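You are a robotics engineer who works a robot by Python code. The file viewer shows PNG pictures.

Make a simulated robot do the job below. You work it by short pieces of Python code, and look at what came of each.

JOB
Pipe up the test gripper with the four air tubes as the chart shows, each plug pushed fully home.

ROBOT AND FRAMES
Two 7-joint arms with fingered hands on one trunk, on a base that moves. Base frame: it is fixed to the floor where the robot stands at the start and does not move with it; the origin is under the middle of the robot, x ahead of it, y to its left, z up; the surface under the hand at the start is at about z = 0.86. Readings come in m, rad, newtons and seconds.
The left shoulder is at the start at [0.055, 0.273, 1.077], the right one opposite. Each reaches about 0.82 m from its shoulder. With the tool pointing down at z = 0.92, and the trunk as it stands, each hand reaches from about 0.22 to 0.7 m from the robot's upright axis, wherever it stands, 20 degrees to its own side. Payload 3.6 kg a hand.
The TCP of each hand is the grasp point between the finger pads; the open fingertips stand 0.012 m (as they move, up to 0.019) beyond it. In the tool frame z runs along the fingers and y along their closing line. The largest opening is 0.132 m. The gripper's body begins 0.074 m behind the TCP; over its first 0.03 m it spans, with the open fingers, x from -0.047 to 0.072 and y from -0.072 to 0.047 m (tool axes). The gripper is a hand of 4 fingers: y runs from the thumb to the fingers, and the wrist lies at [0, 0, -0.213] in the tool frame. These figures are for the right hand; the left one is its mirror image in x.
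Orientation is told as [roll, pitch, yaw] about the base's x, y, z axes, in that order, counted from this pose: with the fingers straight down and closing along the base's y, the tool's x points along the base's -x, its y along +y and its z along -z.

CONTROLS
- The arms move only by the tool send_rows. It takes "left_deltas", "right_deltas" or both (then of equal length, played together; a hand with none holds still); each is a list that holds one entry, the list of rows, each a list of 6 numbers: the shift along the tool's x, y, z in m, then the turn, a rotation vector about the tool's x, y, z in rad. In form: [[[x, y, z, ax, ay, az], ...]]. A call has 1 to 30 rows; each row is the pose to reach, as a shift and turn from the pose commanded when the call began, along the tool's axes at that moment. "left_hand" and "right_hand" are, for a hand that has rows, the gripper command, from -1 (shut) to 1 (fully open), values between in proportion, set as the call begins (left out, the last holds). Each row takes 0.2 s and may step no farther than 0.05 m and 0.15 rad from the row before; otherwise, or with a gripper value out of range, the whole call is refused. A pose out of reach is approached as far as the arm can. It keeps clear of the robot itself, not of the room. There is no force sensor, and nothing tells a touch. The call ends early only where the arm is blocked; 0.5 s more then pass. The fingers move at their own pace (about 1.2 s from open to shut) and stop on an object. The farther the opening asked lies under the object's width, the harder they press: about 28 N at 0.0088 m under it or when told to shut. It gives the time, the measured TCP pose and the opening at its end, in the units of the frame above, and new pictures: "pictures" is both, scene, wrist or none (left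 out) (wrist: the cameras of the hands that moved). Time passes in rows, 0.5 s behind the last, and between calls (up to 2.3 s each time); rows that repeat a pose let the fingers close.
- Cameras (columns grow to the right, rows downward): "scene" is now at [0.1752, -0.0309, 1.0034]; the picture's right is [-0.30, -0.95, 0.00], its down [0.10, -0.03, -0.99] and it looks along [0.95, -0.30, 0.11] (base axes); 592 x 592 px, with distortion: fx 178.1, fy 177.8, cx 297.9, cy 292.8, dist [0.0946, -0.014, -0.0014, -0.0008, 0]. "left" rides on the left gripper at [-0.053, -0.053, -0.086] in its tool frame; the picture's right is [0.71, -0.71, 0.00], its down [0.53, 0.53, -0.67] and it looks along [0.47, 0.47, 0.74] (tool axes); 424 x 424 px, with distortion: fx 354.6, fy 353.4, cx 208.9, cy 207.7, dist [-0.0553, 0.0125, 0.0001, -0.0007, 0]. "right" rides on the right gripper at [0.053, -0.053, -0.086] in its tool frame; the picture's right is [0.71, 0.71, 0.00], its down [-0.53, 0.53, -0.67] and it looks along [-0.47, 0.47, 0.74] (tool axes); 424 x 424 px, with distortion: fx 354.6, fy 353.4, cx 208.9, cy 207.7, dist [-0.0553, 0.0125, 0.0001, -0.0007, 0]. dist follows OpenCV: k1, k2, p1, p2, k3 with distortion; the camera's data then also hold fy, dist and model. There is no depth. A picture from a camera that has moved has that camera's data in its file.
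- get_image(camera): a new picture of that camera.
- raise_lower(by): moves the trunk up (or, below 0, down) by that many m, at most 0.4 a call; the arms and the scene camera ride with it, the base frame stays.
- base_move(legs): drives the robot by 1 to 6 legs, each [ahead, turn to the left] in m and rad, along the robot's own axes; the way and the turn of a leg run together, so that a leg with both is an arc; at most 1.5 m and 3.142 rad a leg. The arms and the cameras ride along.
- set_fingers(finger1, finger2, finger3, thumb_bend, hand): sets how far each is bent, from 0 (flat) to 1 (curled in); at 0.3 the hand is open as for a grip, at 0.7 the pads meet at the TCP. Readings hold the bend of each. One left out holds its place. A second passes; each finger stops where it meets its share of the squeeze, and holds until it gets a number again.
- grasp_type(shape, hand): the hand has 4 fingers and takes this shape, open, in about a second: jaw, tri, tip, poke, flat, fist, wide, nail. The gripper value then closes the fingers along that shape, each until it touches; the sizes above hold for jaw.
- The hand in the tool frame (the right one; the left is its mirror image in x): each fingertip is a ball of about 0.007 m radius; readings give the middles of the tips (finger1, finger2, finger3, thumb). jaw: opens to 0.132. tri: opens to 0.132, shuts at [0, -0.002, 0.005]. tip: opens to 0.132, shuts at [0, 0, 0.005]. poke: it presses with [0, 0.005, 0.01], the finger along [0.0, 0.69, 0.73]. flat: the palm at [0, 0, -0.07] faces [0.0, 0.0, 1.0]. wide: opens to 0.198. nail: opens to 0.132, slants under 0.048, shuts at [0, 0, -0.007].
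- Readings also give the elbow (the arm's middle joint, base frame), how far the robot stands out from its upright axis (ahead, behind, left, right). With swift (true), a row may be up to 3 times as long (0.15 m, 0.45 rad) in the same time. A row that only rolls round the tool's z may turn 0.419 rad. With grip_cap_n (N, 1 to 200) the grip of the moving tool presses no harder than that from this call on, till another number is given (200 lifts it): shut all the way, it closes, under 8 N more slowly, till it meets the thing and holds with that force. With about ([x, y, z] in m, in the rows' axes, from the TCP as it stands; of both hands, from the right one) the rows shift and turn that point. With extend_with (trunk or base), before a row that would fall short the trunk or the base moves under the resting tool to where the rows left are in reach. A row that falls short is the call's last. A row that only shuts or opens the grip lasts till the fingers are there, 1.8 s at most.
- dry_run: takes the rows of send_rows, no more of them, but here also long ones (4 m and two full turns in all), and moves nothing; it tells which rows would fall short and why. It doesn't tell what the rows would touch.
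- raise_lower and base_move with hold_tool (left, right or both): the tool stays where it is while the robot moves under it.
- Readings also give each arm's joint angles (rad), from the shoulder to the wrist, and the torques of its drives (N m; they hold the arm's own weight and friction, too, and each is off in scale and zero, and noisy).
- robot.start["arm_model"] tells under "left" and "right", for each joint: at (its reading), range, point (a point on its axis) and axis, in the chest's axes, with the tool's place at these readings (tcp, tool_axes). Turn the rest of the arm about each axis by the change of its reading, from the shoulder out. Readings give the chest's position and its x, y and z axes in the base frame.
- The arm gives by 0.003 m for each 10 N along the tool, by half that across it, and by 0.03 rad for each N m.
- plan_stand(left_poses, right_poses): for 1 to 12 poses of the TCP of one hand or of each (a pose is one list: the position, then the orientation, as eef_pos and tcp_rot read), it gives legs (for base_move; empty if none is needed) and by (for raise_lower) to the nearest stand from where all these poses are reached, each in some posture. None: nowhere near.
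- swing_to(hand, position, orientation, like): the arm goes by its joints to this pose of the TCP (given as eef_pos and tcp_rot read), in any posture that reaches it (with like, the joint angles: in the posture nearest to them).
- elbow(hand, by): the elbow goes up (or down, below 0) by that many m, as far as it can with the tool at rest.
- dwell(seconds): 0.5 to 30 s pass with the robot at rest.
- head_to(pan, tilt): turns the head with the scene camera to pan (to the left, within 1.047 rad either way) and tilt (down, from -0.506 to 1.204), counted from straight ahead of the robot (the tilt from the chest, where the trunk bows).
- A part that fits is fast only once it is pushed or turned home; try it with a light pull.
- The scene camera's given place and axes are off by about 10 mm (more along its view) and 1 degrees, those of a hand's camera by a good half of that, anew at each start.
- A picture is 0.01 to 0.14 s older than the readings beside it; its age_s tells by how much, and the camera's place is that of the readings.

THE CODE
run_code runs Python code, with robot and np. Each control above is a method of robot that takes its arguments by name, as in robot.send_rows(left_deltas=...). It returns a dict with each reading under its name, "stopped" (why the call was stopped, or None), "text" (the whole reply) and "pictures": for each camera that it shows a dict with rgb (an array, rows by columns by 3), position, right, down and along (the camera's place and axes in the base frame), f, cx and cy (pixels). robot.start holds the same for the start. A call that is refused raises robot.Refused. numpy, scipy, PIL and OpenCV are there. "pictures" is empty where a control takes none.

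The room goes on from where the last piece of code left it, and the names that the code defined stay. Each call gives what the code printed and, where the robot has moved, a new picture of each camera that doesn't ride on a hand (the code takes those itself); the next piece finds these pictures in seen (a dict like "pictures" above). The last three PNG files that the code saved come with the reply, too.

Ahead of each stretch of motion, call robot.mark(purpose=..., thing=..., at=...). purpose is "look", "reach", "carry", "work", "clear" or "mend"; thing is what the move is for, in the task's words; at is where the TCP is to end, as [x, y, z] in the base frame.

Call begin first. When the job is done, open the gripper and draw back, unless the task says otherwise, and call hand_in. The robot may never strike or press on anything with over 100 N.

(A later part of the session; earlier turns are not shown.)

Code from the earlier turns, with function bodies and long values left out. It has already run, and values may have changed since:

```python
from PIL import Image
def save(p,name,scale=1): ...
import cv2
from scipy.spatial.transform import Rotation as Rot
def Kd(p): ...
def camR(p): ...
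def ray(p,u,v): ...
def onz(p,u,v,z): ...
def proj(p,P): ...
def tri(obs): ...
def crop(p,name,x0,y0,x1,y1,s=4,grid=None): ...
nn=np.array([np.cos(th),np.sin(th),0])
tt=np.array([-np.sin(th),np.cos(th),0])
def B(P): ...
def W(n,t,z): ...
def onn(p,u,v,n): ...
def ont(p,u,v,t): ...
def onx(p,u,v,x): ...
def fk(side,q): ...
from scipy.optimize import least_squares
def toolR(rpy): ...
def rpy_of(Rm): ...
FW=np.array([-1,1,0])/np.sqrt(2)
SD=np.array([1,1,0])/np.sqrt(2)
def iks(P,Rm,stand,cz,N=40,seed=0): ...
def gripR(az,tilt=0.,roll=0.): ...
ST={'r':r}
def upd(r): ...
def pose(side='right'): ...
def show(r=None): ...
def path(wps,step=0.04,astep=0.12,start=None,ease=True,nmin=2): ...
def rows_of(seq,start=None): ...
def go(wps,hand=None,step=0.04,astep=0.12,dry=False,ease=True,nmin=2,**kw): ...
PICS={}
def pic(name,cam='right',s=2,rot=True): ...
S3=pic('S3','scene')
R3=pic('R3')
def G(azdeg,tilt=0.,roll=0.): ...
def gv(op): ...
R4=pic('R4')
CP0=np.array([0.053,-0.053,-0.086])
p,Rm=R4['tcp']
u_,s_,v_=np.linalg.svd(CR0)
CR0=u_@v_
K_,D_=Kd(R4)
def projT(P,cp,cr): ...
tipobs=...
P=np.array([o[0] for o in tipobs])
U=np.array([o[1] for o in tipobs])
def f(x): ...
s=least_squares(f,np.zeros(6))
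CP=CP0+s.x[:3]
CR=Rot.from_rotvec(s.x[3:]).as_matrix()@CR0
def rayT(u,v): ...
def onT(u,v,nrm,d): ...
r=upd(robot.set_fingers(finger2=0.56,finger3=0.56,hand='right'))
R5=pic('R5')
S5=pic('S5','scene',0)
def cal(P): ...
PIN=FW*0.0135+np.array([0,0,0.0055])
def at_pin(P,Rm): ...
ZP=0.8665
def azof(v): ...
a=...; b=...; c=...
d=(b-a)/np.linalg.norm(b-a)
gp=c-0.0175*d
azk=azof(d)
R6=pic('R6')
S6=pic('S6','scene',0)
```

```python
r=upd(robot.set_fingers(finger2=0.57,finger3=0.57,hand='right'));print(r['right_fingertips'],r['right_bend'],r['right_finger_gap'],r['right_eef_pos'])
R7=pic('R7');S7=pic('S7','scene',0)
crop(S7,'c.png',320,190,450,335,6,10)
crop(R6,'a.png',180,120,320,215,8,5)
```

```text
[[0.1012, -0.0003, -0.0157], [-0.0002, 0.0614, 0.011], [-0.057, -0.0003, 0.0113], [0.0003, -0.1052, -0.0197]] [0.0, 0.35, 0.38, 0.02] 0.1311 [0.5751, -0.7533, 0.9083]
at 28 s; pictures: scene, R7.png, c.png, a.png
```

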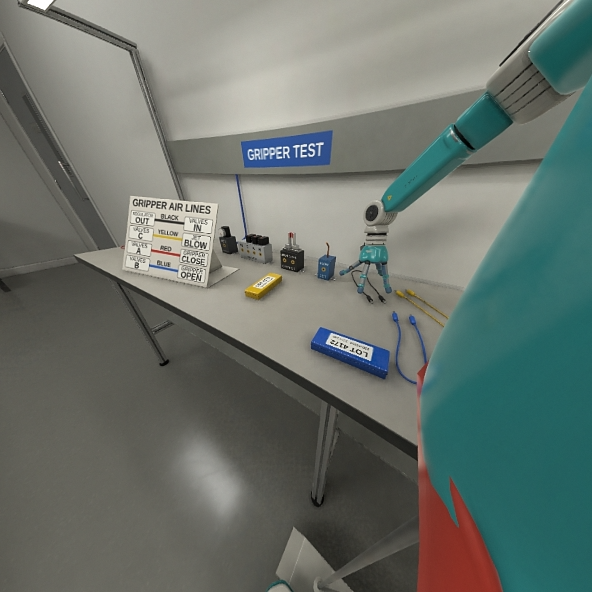

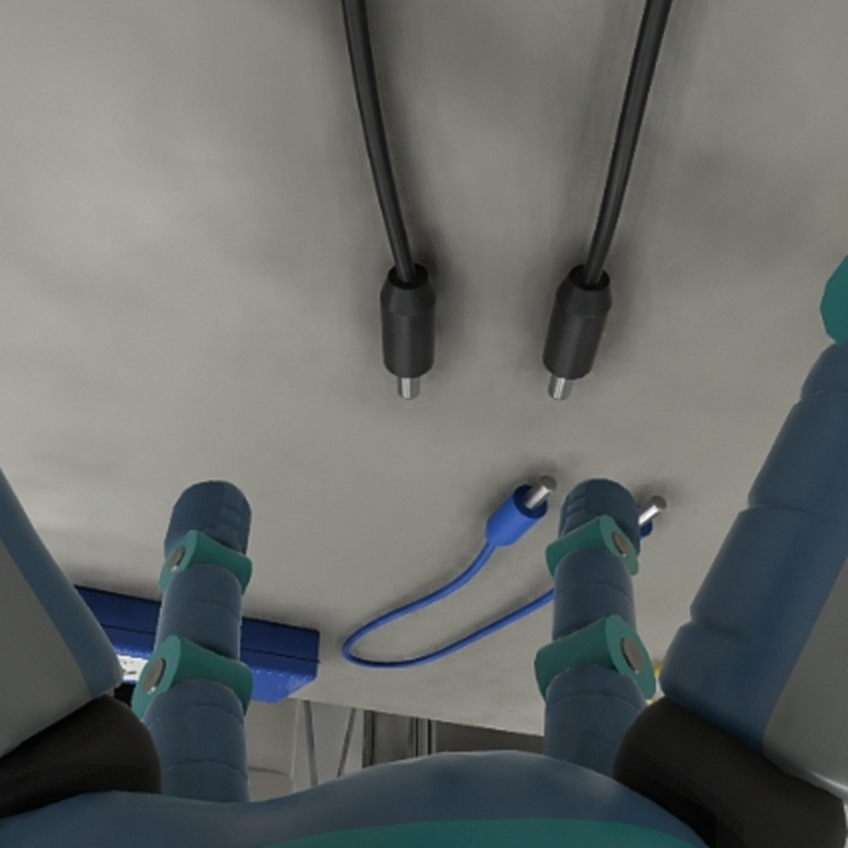

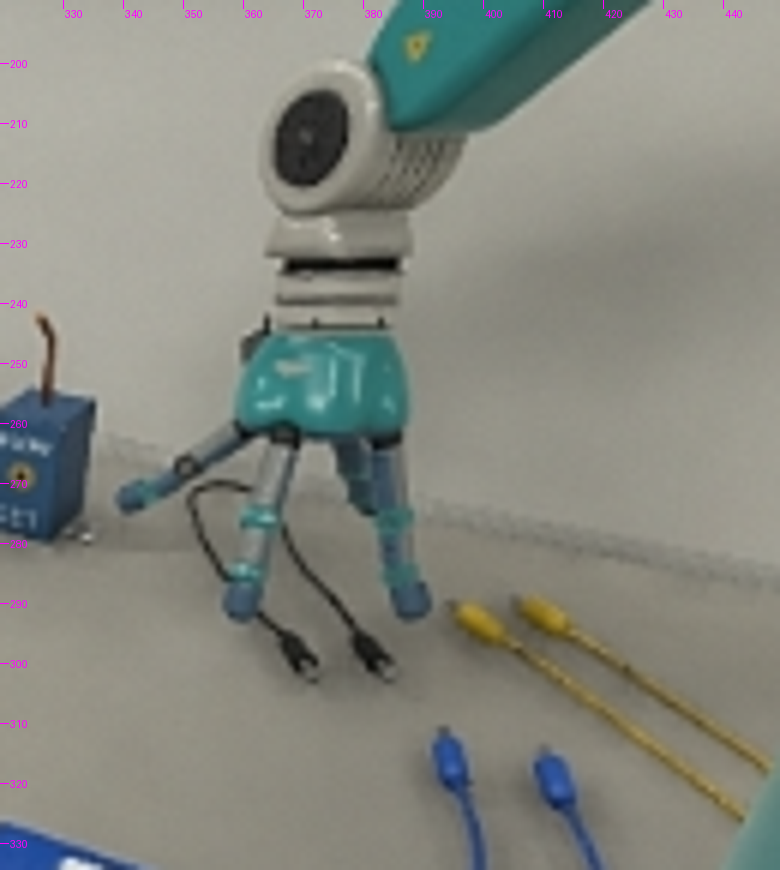

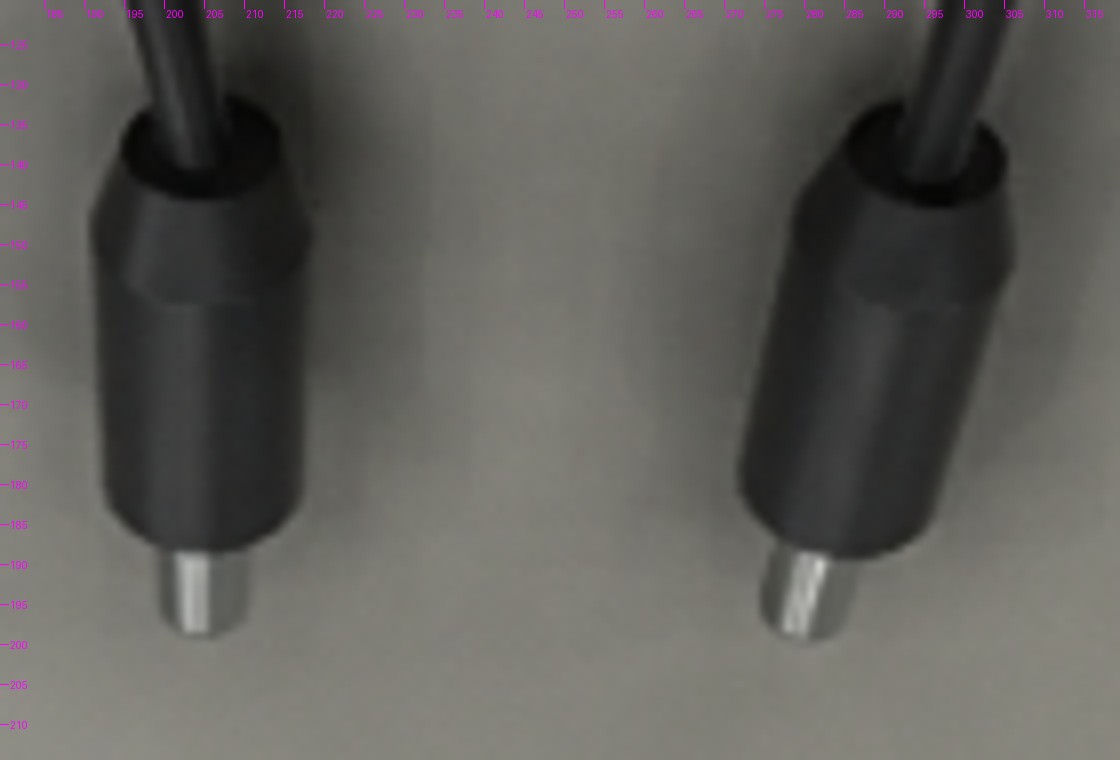

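```python
r=upd(robot.set_fingers(finger2=0.64,finger3=0.64,finger1=0.0,thumb_bend=0.0,hand='right'));print(r['right_fingertips'],r['right_bend'],r['right_finger_gap'],r['right_eef_pos'])
R8=pic('R8');S8=pic('S8','scene',0)
crop(S8,'c.png',320,190,450,335,6,10)
A4,A5,A6=cal(R4),cal(R5),cal(R6)
for nm,a,b in [('rear',(193.0,31.5),(204.5,137.6)),('cylrear',(193.5,42.3),(204.6,148.3)),('front',(193.9,78.3),(204.9,180.3)),('tip',(194,98.6),(205,195.3)),('rear2',(262.5,33),(295.2,138.5)),('tip2',(255.8,100),(280,195.7))]:
    X,e=tri([(A4,*a),(A6,*b)]);X2,e2=tri([(A5,a[0]+.3,a[1]),(A6,*b)]);print(nm,B(X),e,B(X2),e2)
```

```text
[[0.0989, 0.0004, -0.0116], [0.0001, 0.0319, 0.0127], [-0.0176, 0.0003, 0.006], [0.0002, -0.0975, -0.0115]] [0.0, 0.52, 0.63, 0.0] 0.124 [0.5751, -0.7533, 0.9083]
rear [ 0.7158 -0.6159  0.8656] [0.0, 0.0] [ 0.7153 -0.6157  0.8653] [0.0004, 0.0004]
cylrear [ 0.7112 -0.6191  0.8663] [0.0001, 0.0001] [ 0.7106 -0.619   0.8659] [0.0003, 0.0003]
front [ 0.6939 -0.6309  0.8669] [0.0002, 0.0002] [ 0.6931 -0.6309  0.8664] [0.0002, 0.0002]
tip [ 0.6824 -0.6386  0.8652] [0.0002, 0.0002] [ 0.6814 -0.6387  0.8646] [0.0003, 0.0003]
rear2 [ 0.7376 -0.6481  0.8657] [0.0002, 0.0002] [ 0.7373 -0.648   0.8655] [0.0001, 0.0001]
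tip2 [ 0.704  -0.6713  0.8649] [0.0003, 0.0003] [ 0.7033 -0.6716  0.8643] [0.0, 0.0]
at 29 s; pictures: scene, R8.png, c.png
```

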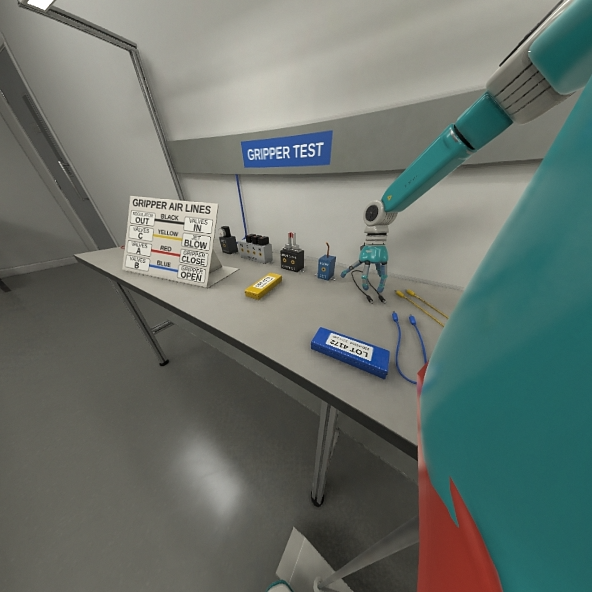

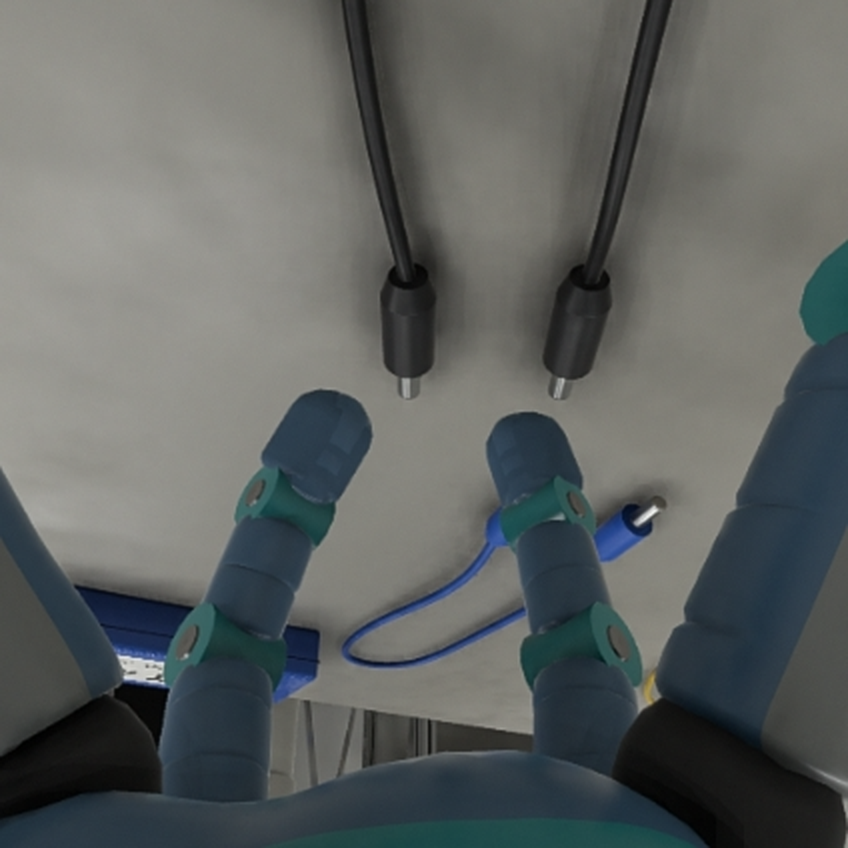

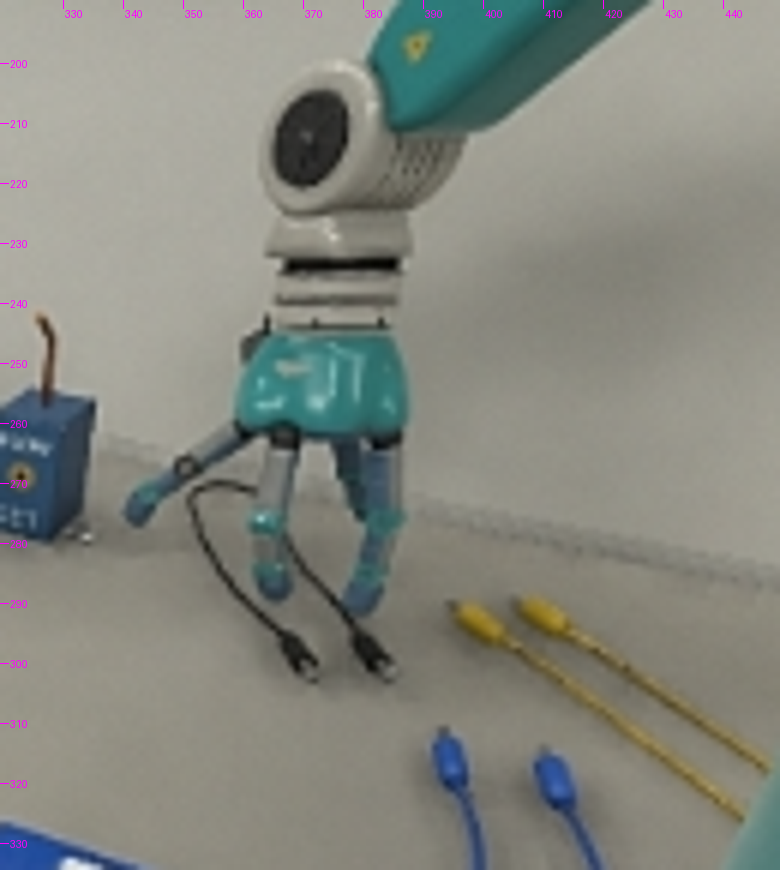

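```python
r=robot.get_image(camera='right');print(r.keys());print(r['text'])
R9=pic('R9')
```

```text
dict_keys(['stopped', 'text', 'taken', 'pictures'])
taken
at 29 s; pictures: R9.png
```

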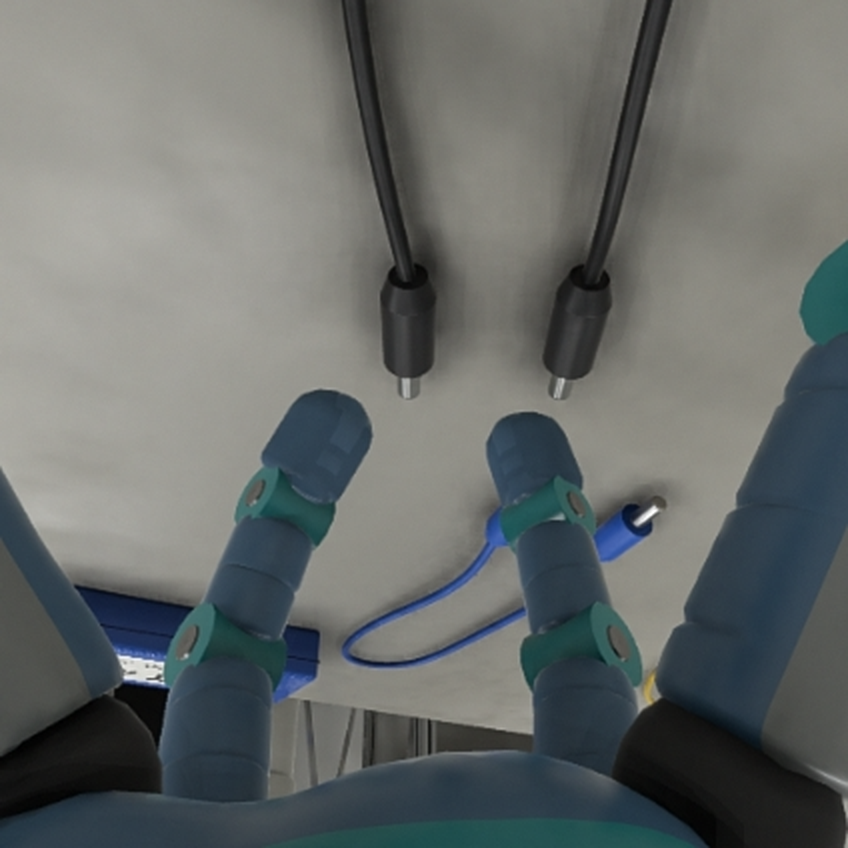

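```python
r=upd(robot.dwell(seconds=1.0));print(r['clock'],r['right_fingertips'],r['right_bend'],r['right_finger_gap'],r['right_eef_pos'],r['right_shape'])
R9=pic('R9')
```

```text
30.3 [[0.0989, 0.0004, -0.0116], [-0.0001, 0.0175, 0.0049], [-0.0176, 0.0003, 0.006], [0.0002, -0.0975, -0.0115]] [0.0, 0.64, 0.64, 0.0] 0.1241 [0.5751, -0.7533, 0.9083] fingers
at 30 s; pictures: scene, R9.png
```

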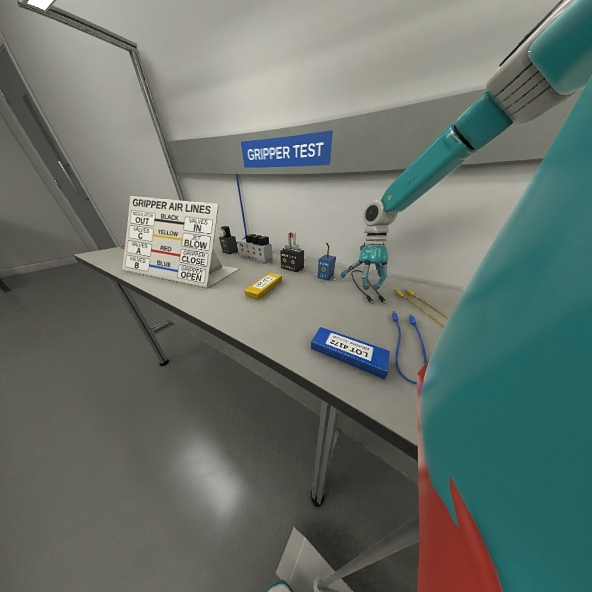

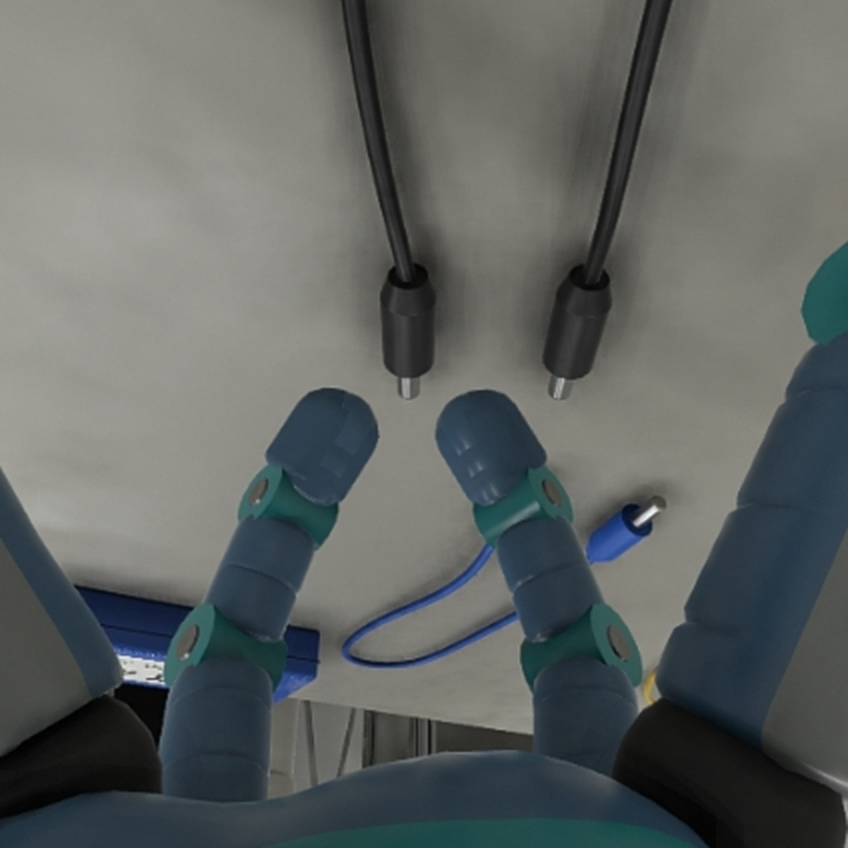

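```python
for uv in [(376,291),(373,287.5),(369,283),(367,278),(364,273)]: print(B(onz(S3,*uv,0.862))-(B(onz(S3,378.5,294.7,0.866))-np.array([0.7376,-0.648,0.866])))
PIN=FW*0.013+np.array([0,0,0.0052])
front=W(0.6935,-0.6309,0.866);d=W(0.682,-0.6386,0)-W(0.7156,-0.6158,0);d/=np.linalg.norm(d);azk=azof(d)
gp=front-0.0175*d
tg=at_pin(gp+[0,0,0.0015],G(azk,11))
for tp in ST['r']['right_fingertips']: print(B(tg[0]+tg[1]@np.array(tp)))
r=upd(robot.set_fingers(finger2=0.585,finger3=0.585,hand='right'));print(r['right_fingertips'],r['right_bend'])
go([tg],step=0.015)
print(ST['r']['right_fingertips'],ST['r']['right_bend'],B(tg[0]))
R10=pic('R10');S10=pic('S10','scene',0)
crop(S10,'c.png',320,190,450,335,6,10)
print(projT(PIN,CP,CR)[0])
```

```text
[ 0.766  -0.6349  0.862 ]
[ 0.7862 -0.6204  0.862 ]
[ 0.8141 -0.5997  0.862 ]
[ 0.8531 -0.5823  0.862 ]
[ 0.8943 -0.5595  0.862 ]
[ 0.8172 -0.6318  0.8682]
[ 0.7154 -0.6309  0.8677]
[ 0.7013 -0.6108  0.8666]
[ 0.7387 -0.5171  0.8682]
[[0.0988, 0.0002, -0.0125], [0.0006, 0.0264, 0.0055], [-0.0272, -0.0014, 0.0061], [0.0002, -0.0975, -0.0115]] [0.0, 0.58, 0.58, 0.0]
t 32.8 stopped None | tcp B [ 0.7205 -0.6134  0.8685] az -145.8 tilt 11.0 roll -0.1 gap 0.1247
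  q [0.426, 1.6, -1.349, 1.309, -1.007, 0.859, -0.297] elbow [ 0.6541 -0.7641  1.2946] base [ 0.0644 -0.8406] -0.45 chest z 1.2991
[[0.1, 0.0001, -0.0134], [0.0006, 0.0264, 0.0055], [-0.0264, 0.0, 0.0048], [0.0002, -0.0975, -0.0115]] [0.0, 0.58, 0.58, 0.0] [ 0.7194 -0.6134  0.8701]
[[201.6437 216.4511]]
at 33 s; pictures: scene, R10.png, c.png
```

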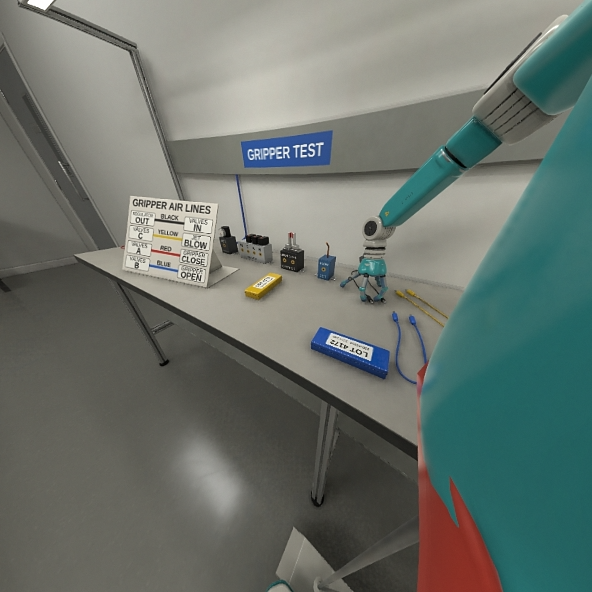

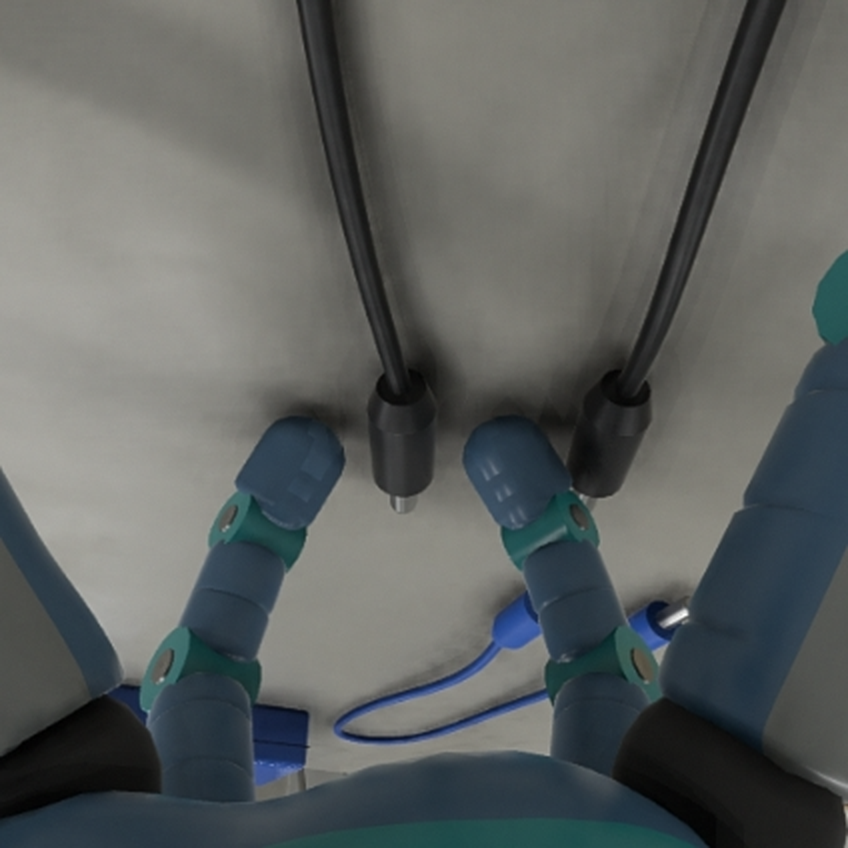

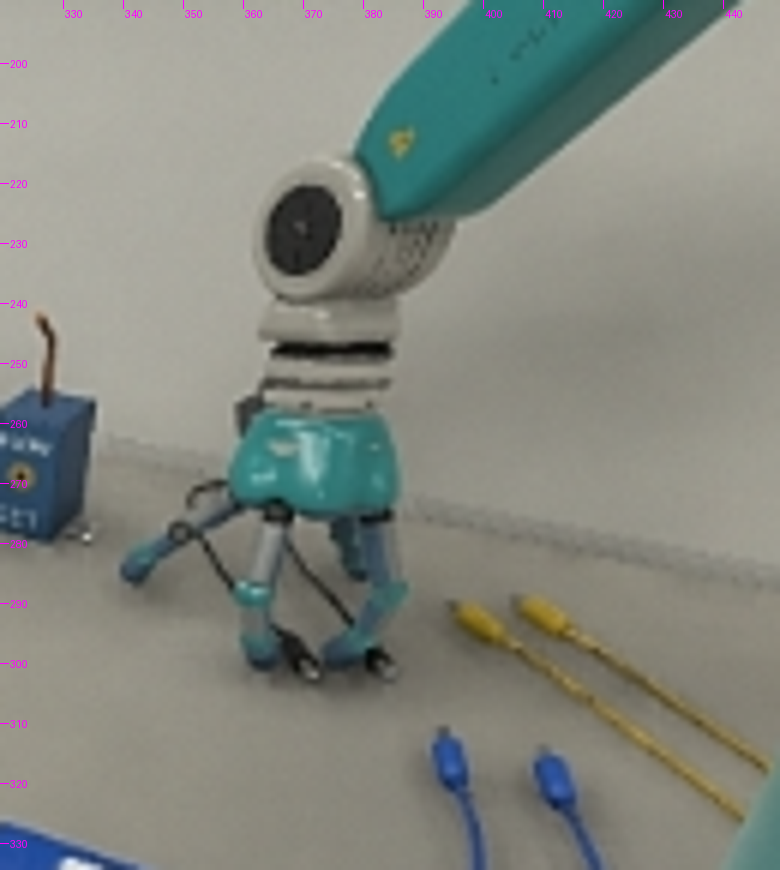

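```python
from PIL import ImageDraw
PROF=[(-0.027,0.0043),(-0.0212,0.006),(0,0.006),(0,0.0027),(0.014,0.0027)]
def circ(c,ax,r,N=40):
    ax=ax/np.linalg.norm(ax);u=np.cross(ax,[0.3,0.2,1]);u/=np.linalg.norm(u);v=np.cross(ax,u);a=np.linspace(0,2*np.pi,N)
    return c+r*(np.outer(np.cos(a),u)+np.outer(np.sin(a),v))
def overlay(P,name,box,curves,s=10,gain=1.0,grid=5):
    x0,y0,x1,y1=box
    Q=dict(P);Q['rgb']=np.clip((np.asarray(P['rgb'])/255.)**(1/gain)*255,0,255)
    crop(Q,name,x0,y0,x1,y1,s,grid);im=Image.open(name);d=ImageDraw.Draw(im)
    for uv,col in curves:
        pts=[((u-x0+.5)*s,(v-y0+.5)*s) for u,v in uv]
        if len(pts)==1: d.ellipse([pts[0][0]-3,pts[0][1]-3,pts[0][0]+3,pts[0][1]+3],fill=col)
        else: d.line(pts,fill=col,width=1)
    im.save(name)
def plugcurvesW(Q,front,d,col=(0,255,0)): return [(proj(Q,circ(front+s*d,d,r)),col) for s,r in PROF]
def plugcurvesT(front,d,col=(0,255,0)): return [(projT(circ(front+s*d,d,r),CP,CR)[0],col) for s,r in PROF]
A10=cal(R10)
print(B(A10['pa']),B(A10['pa']+A10['Ra']@PIN),B(gp))
overlay(R10,'a.png',(150,170,255,270),plugcurvesW(A10,front,d)+[(projT(PIN,CP,CR)[0],(255,0,0))],gain=1.5)
overlay(R6,'b.png',(170,120,240,210),plugcurvesW(A6,front,d),gain=1.5)
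```

```text
[ 0.7199 -0.6139  0.8693] [ 0.7085 -0.6216  0.8667] [ 0.708  -0.6211  0.866 ]
at 33 s; pictures: a.png, b.png
```

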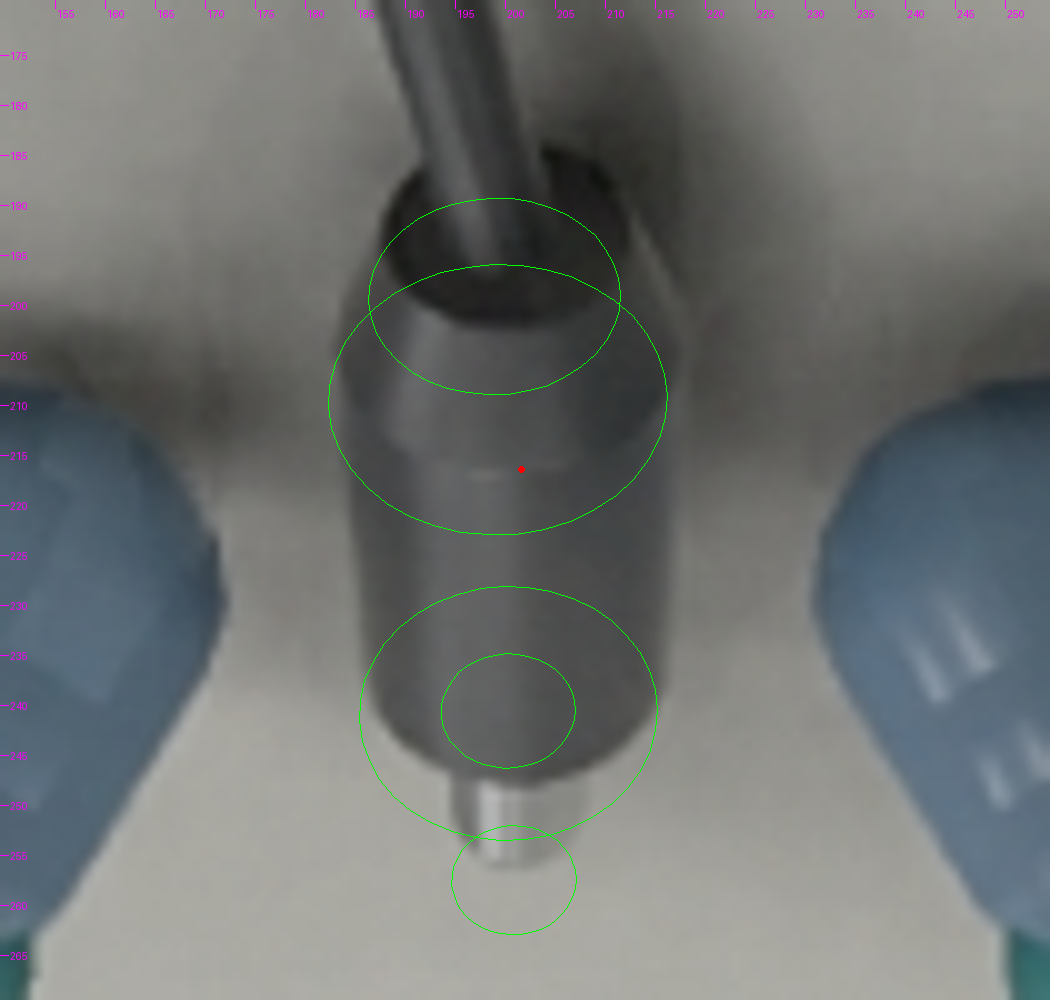

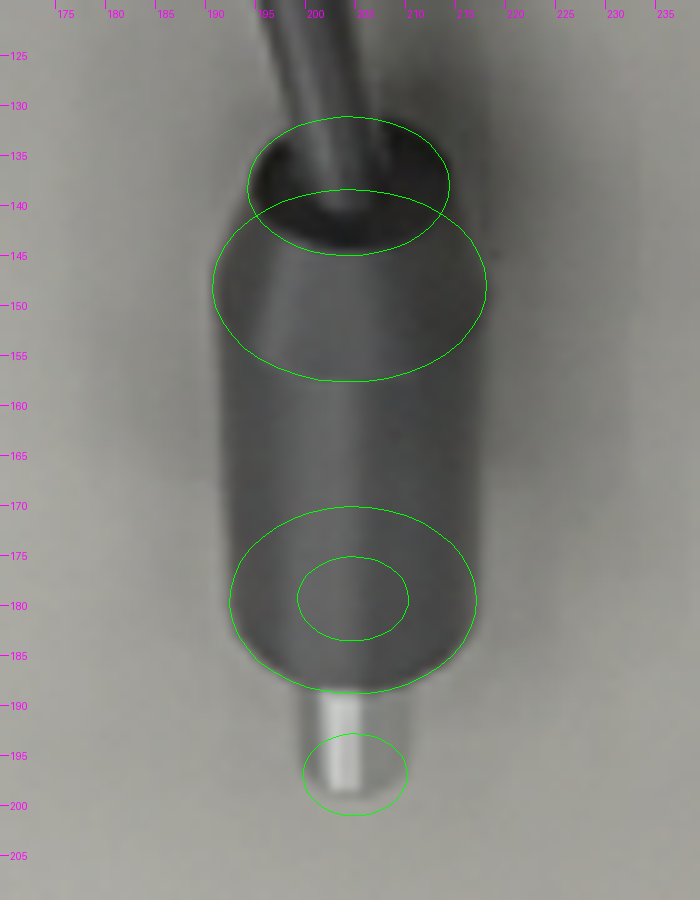

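```python
# generic bundle adjustment: views name->picture, obs (view, point, u, v)
OBS=[]
def ob(view,pt,u,v,sg=0.5): OBS.append((view,pt,u,v,sg))
for nm,a,b,c in [('k1rear',(193.0,31.5),(204.5,137.6),(200.2,193.0)),('k1cyl',(193.5,42.3),(204.6,148.1),(200.5,203.5)),('k1front',(193.9,78.3),(204.9,179.2),(201,235.5)),('k1tip',(194,98.3),(205,195.3),(201.3,250.7))]:
    ob('R4',nm,*a);ob('R5',nm,a[0]+.3,a[1]);ob('R6',nm,*b);ob('R10',nm,*c)
ob('R4','k2rear',262.5,33);ob('R6','k2rear',295.2,138.5)
crop(R10,'a.png',270,170,360,330,6,5)
crop(R6,'b.png',235,225,345,285,9,5)
crop(R5,'c.png',220,150,320,225,9,5)
```

```text
at 33 s; pictures: a.png, b.png, c.png
```

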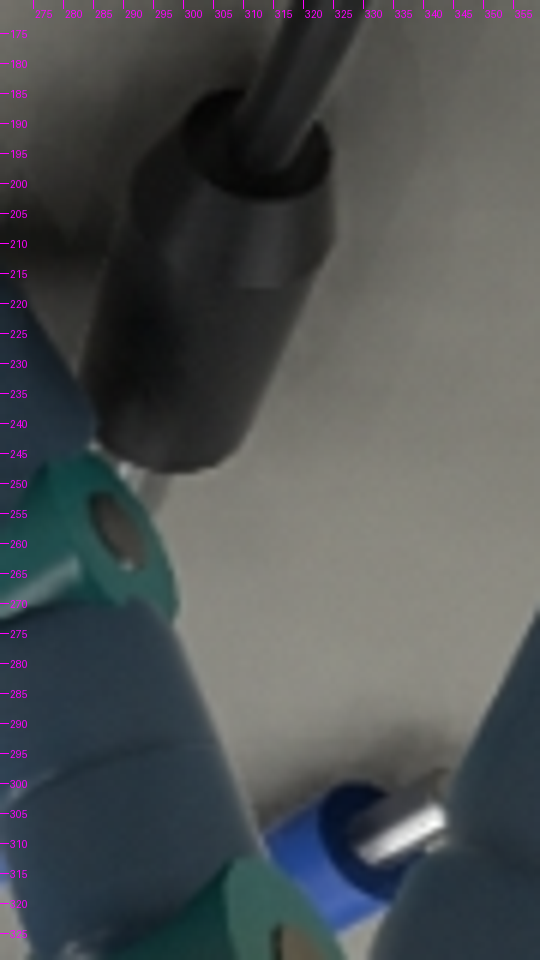

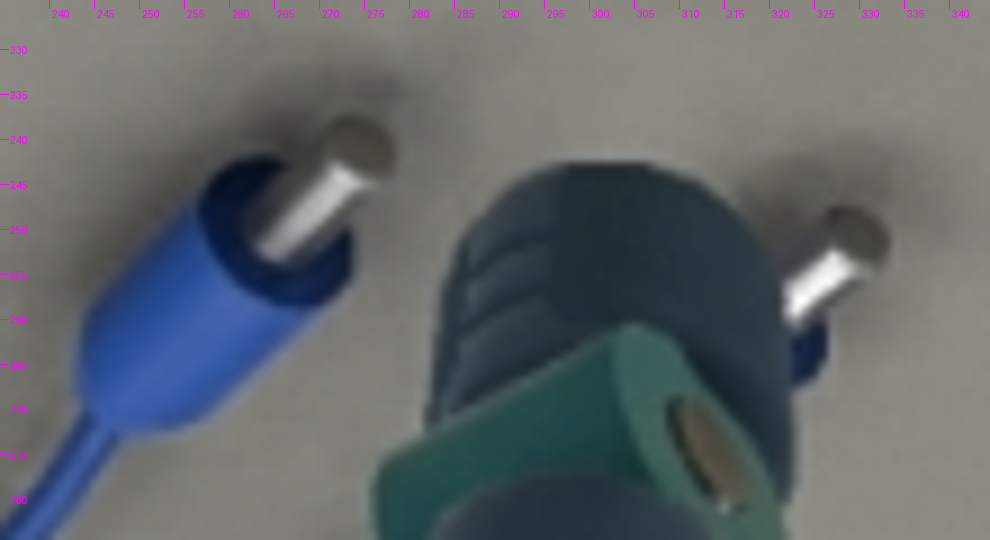

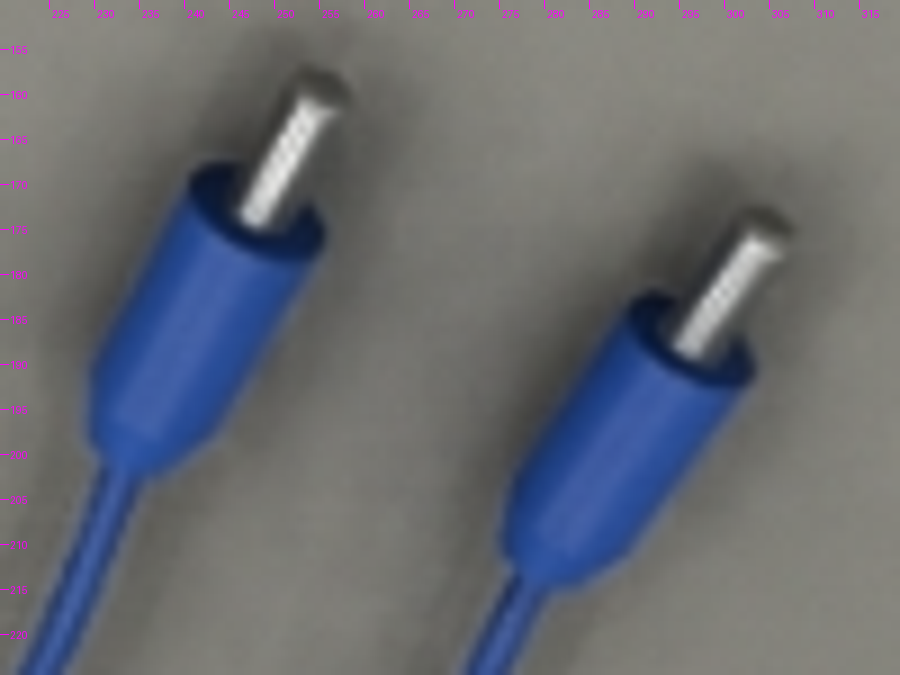

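```python
ob('R10','k2rear',312,193.3)
ob('R5','b1front',248.1,173);ob('R6','b1front',265,250.3);ob('R10','b2front',330,309.5,1.0)
ob('R5','b1tip',255.3,159);ob('R6','b1tip',274.3,241.2)
ob('R5','b2front',296.3,187.3);ob('R5','b2tip',304.2,174.6);ob('R6','b2tip',329.3,251.2)
tipobs2=tipobs[:4]+[((-0.0176,0,0.0053),(167.3,215.8)),((0,0.0176,0.0053),(239.8,216))]+tipobs[4:]
def BA(obs,extra=None,verbose=True,sp=0.0005,sr=0.0015):
    views=sorted({o[0] for o in obs});pts=sorted({o[1] for o in obs})
    Cv={v:cal(PICS[v]) for v in views}
    X0=[]
    for pn in pts:
        oo=[(Cv[o[0]],o[2],o[3]) for o in obs if o[1]==pn]
        X0.append(tri(oo)[0] if len(oo)>1 else onz(*oo[0],0.866))
    P=np.array([o[0] for o in tipobs2]);U=np.array([o[1] for o in tipobs2]);sg=np.array([2.]*6+[4.]*2)[:,None]
    nv=len(views)
    def unpack(x):
        return CP0+x[:3],Rot.from_rotvec(x[3:6]).as_matrix()@CR0,x[6:6+6*nv].reshape(nv,6),x[6+6*nv:].reshape(-1,3)
    def f(x):
        cp,cr,dv,X=unpack(x)
        res=[((projT(P,cp,cr)[0]-U)/sg).ravel(),x[:3]/0.005,x[3:6]/0.009,dv[:,:3].ravel()/sp,dv[:,3:].ravel()/sr]
        for i,v in enumerate(views):
            oo=[o for o in obs if o[0]==v]
            Rv=Rot.from_rotvec(dv[i,3:]).as_matrix()@Cv[v]['Ra'];pv=Cv[v]['pa']+dv[i,:3]
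            Xt=(X[[pts.index(o[1]) for o in oo]]-pv)@Rv
            res.append(((projT(Xt,cp,cr)[0]-np.array([o[2:4] for o in oo]))/np.array([o[4] for o in oo])[:,None]).ravel())
        if extra: res.append(extra(dict(zip(pts,X))))
        return np.concatenate(res)
    s=least_squares(f,np.r_[np.zeros(6+6*nv),np.array(X0).ravel()],x_scale=0.001)
    cp,cr,dv,X=unpack(s.x);sd=np.sqrt(np.diag(np.linalg.pinv(s.jac.T@s.jac)))
    if verbose:
        print('cam',s.x[:6],'sd',sd[:6],'chi2',round(2*s.cost,1),'dof',len(s.fun)-len(s.x))
        for i,v in enumerate(views): print(v,'dp(B)',B(dv[i,:3]),'dr',dv[i,3:])
        for pn,x in zip(pts,X): print(pn,B(x))
    return cp,cr,dict(zip(views,dv)),dict(zip(pts,X))
def flat(X):
    z=np.array([x[2] for k,x in X.items() if k[0] in 'kb']);return (z-z.mean())/0.0004
cp,cr,dv,X=BA(OBS,flat)
Rv=Rot.from_rotvec(dv['R10'][3:]).as_matrix()@A10['Ra'];pv=A10['pa']+dv['R10'][:3]
print('pin',B(pv+Rv@PIN),'behind front',(X['k1front']-pv-Rv@PIN)@d)
print([np.linalg.norm(X[a]-X[b]) for a,b in [('k1rear','k1cyl'),('k1cyl','k1front'),('k1front','k1tip'),('b1front','b1tip'),('b2front','b2tip')]])
```

```text
cam [ 0.0011  0.0014 -0.0004 -0.0081 -0.0001 -0.002 ] sd [0.0008 0.0008 0.0011 0.0036 0.0045 0.0067] chi2 21.9 dof 52
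R10 dp(B) [-0.0002 -0.0001  0.0007] dr [-0.0003  0.0002  0.0007]
R4 dp(B) [-0.0004  0.0001  0.0002] dr [ 0.0002  0.0005 -0.0001]
R5 dp(B) [ 0.     -0.0003 -0.0002] dr [-0.0003  0.     -0.0012]
R6 dp(B) [ 0.0006  0.0003 -0.0007] dr [ 0.0003 -0.0005  0.0007]
b1front [ 0.6529 -0.7065  0.8621]
b1tip [ 0.6658 -0.7028  0.8623]
b2front [ 0.6636 -0.7466  0.8621]
b2tip [ 0.6764 -0.7429  0.8622]
k1cyl [ 0.7089 -0.6206  0.8622]
k1front [ 0.691  -0.6326  0.8623]
k1rear [ 0.7138 -0.6172  0.8621]
k1tip [ 0.68   -0.64    0.8621]
k2rear [ 0.7359 -0.6499  0.8621]
pin [ 0.7084 -0.6218  0.8674] behind front 0.020423389604949837
[np.float64(0.0059935350013335335), np.float64(0.02151351201672334), np.float64(0.013279366147219302), np.float64(0.01343367951510601), np.float64(0.013281894821873592)]
at 33 s; pictures: none, as the robot has not moved
```

```python
CP,CR=cp,cr
def nudge(dw,n=2,**kw):
    p,Rm=pose();v=Rm.T@np.array(dw,float)
    rows=[[float(x) for x in np.r_[v*(i+1)/n,0,0,0]] for i in range(n)]
    r=upd(robot.send_rows(right_deltas=[rows],**kw));show();return r
nudge(0.0015*d+[0,0,-0.004])
print(ST['r']['right_fingertips'],ST['r']['right_joint torques'])
R11=pic('R11',s=0);A11=cal(R11)
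print(B(A11['pa']),B(R11['tcp'][0]))
Q=dict(A11);Q['position']=pv+0.0015*d+[0,0,-0.004]+Rv@CP;M=Rv@CR;Q.update(right=M[:,0],down=M[:,1],along=M[:,2])
PROF=[(-0.0275,0.0044),(-0.0215,0.0062),(0,0.0062),(0,0.0027),(0.0133,0.0027)]
overlay(R11,'a.png',(130,170,275,280),plugcurvesW(Q,X['k1front'],d)+[(projT(PIN,CP,CR)[0],(255,0,0))],s=8,gain=1.5)
```

```text
t 33.7 stopped None | tcp B [ 0.7206 -0.6138  0.8683] az -145.8 tilt 11.0 roll -0.1 gap 0.1247
  q [0.426, 1.597, -1.349, 1.304, -1.009, 0.862, -0.298] elbow [ 0.6563 -0.7645  1.2918] base [ 0.0644 -0.8406] -0.45 chest z 1.2983
[[0.1, 0.0001, -0.0134], [0.0006, 0.0264, 0.0055], [-0.0256, -0.0001, 0.0054], [0.0002, -0.0975, -0.0115]] [3.17, 10.85, 2.13, -0.69, 0.08, -0.38, -0.02]
[ 0.72   -0.6143  0.8691] [ 0.7206 -0.6138  0.8683]
at 34 s; pictures: scene, a.png
```

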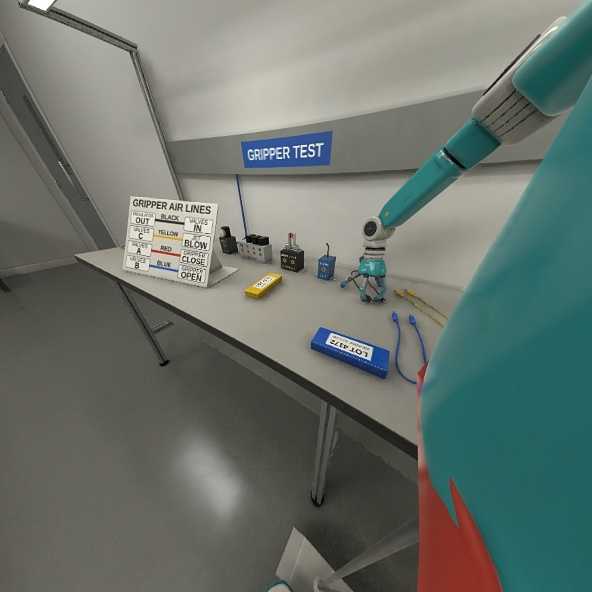

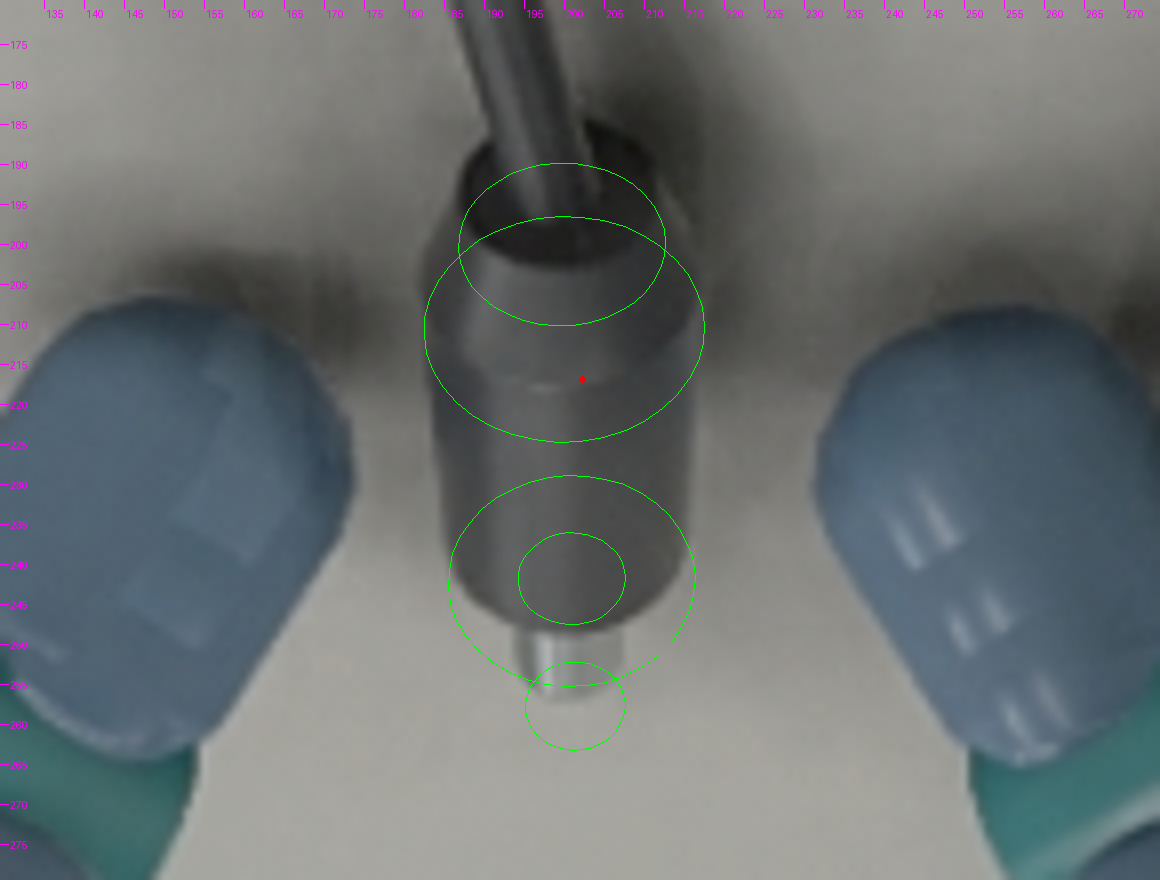

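```python
def rel(dws,**kw):
    p,Rm=pose()
    rows=[[float(x) for x in np.r_[Rm.T@np.array(v,float),0,0,0]] for v in dws]
    r=upd(robot.send_rows(right_deltas=[rows],**kw));show();return r
rel([-0.0015*d+[0,0,0.0055],-0.005*d+[0,0,0.0055],-0.005*d+[0,0,0.0043]])
R12=pic('R12',s=0)
r=upd(robot.set_fingers(finger2=0.7,finger3=0.7,hand='right'));print(r['right_fingertips'],r['right_bend'])
R13=pic('R13',s=0)
overlay(R12,'a.png',(130,170,275,280),[(projT(PIN,CP,CR)[0],(255,0,0))],s=8,gain=1.5)
overlay(R13,'b.png',(130,170,275,280),[(projT(PIN,CP,CR)[0],(255,0,0))],s=8,gain=1.5)
```

```text
t 34.4 stopped None | tcp B [ 0.7224 -0.6125  0.8712] az -145.8 tilt 11.0 roll -0.1 gap 0.1247
  q [0.429, 1.595, -1.344, 1.292, -1.005, 0.871, -0.304] elbow [ 0.6573 -0.7625  1.2902] base [ 0.0644 -0.8406] -0.45 chest z 1.2998
[[0.1, 0.0001, -0.0134], [0.0004, 0.0121, 0.0089], [-0.0176, -0.0004, 0.0099], [0.0002, -0.0975, -0.0115]] [0.0, 0.65, 0.61, 0.0]
at 36 s; pictures: scene, a.png, b.png
```

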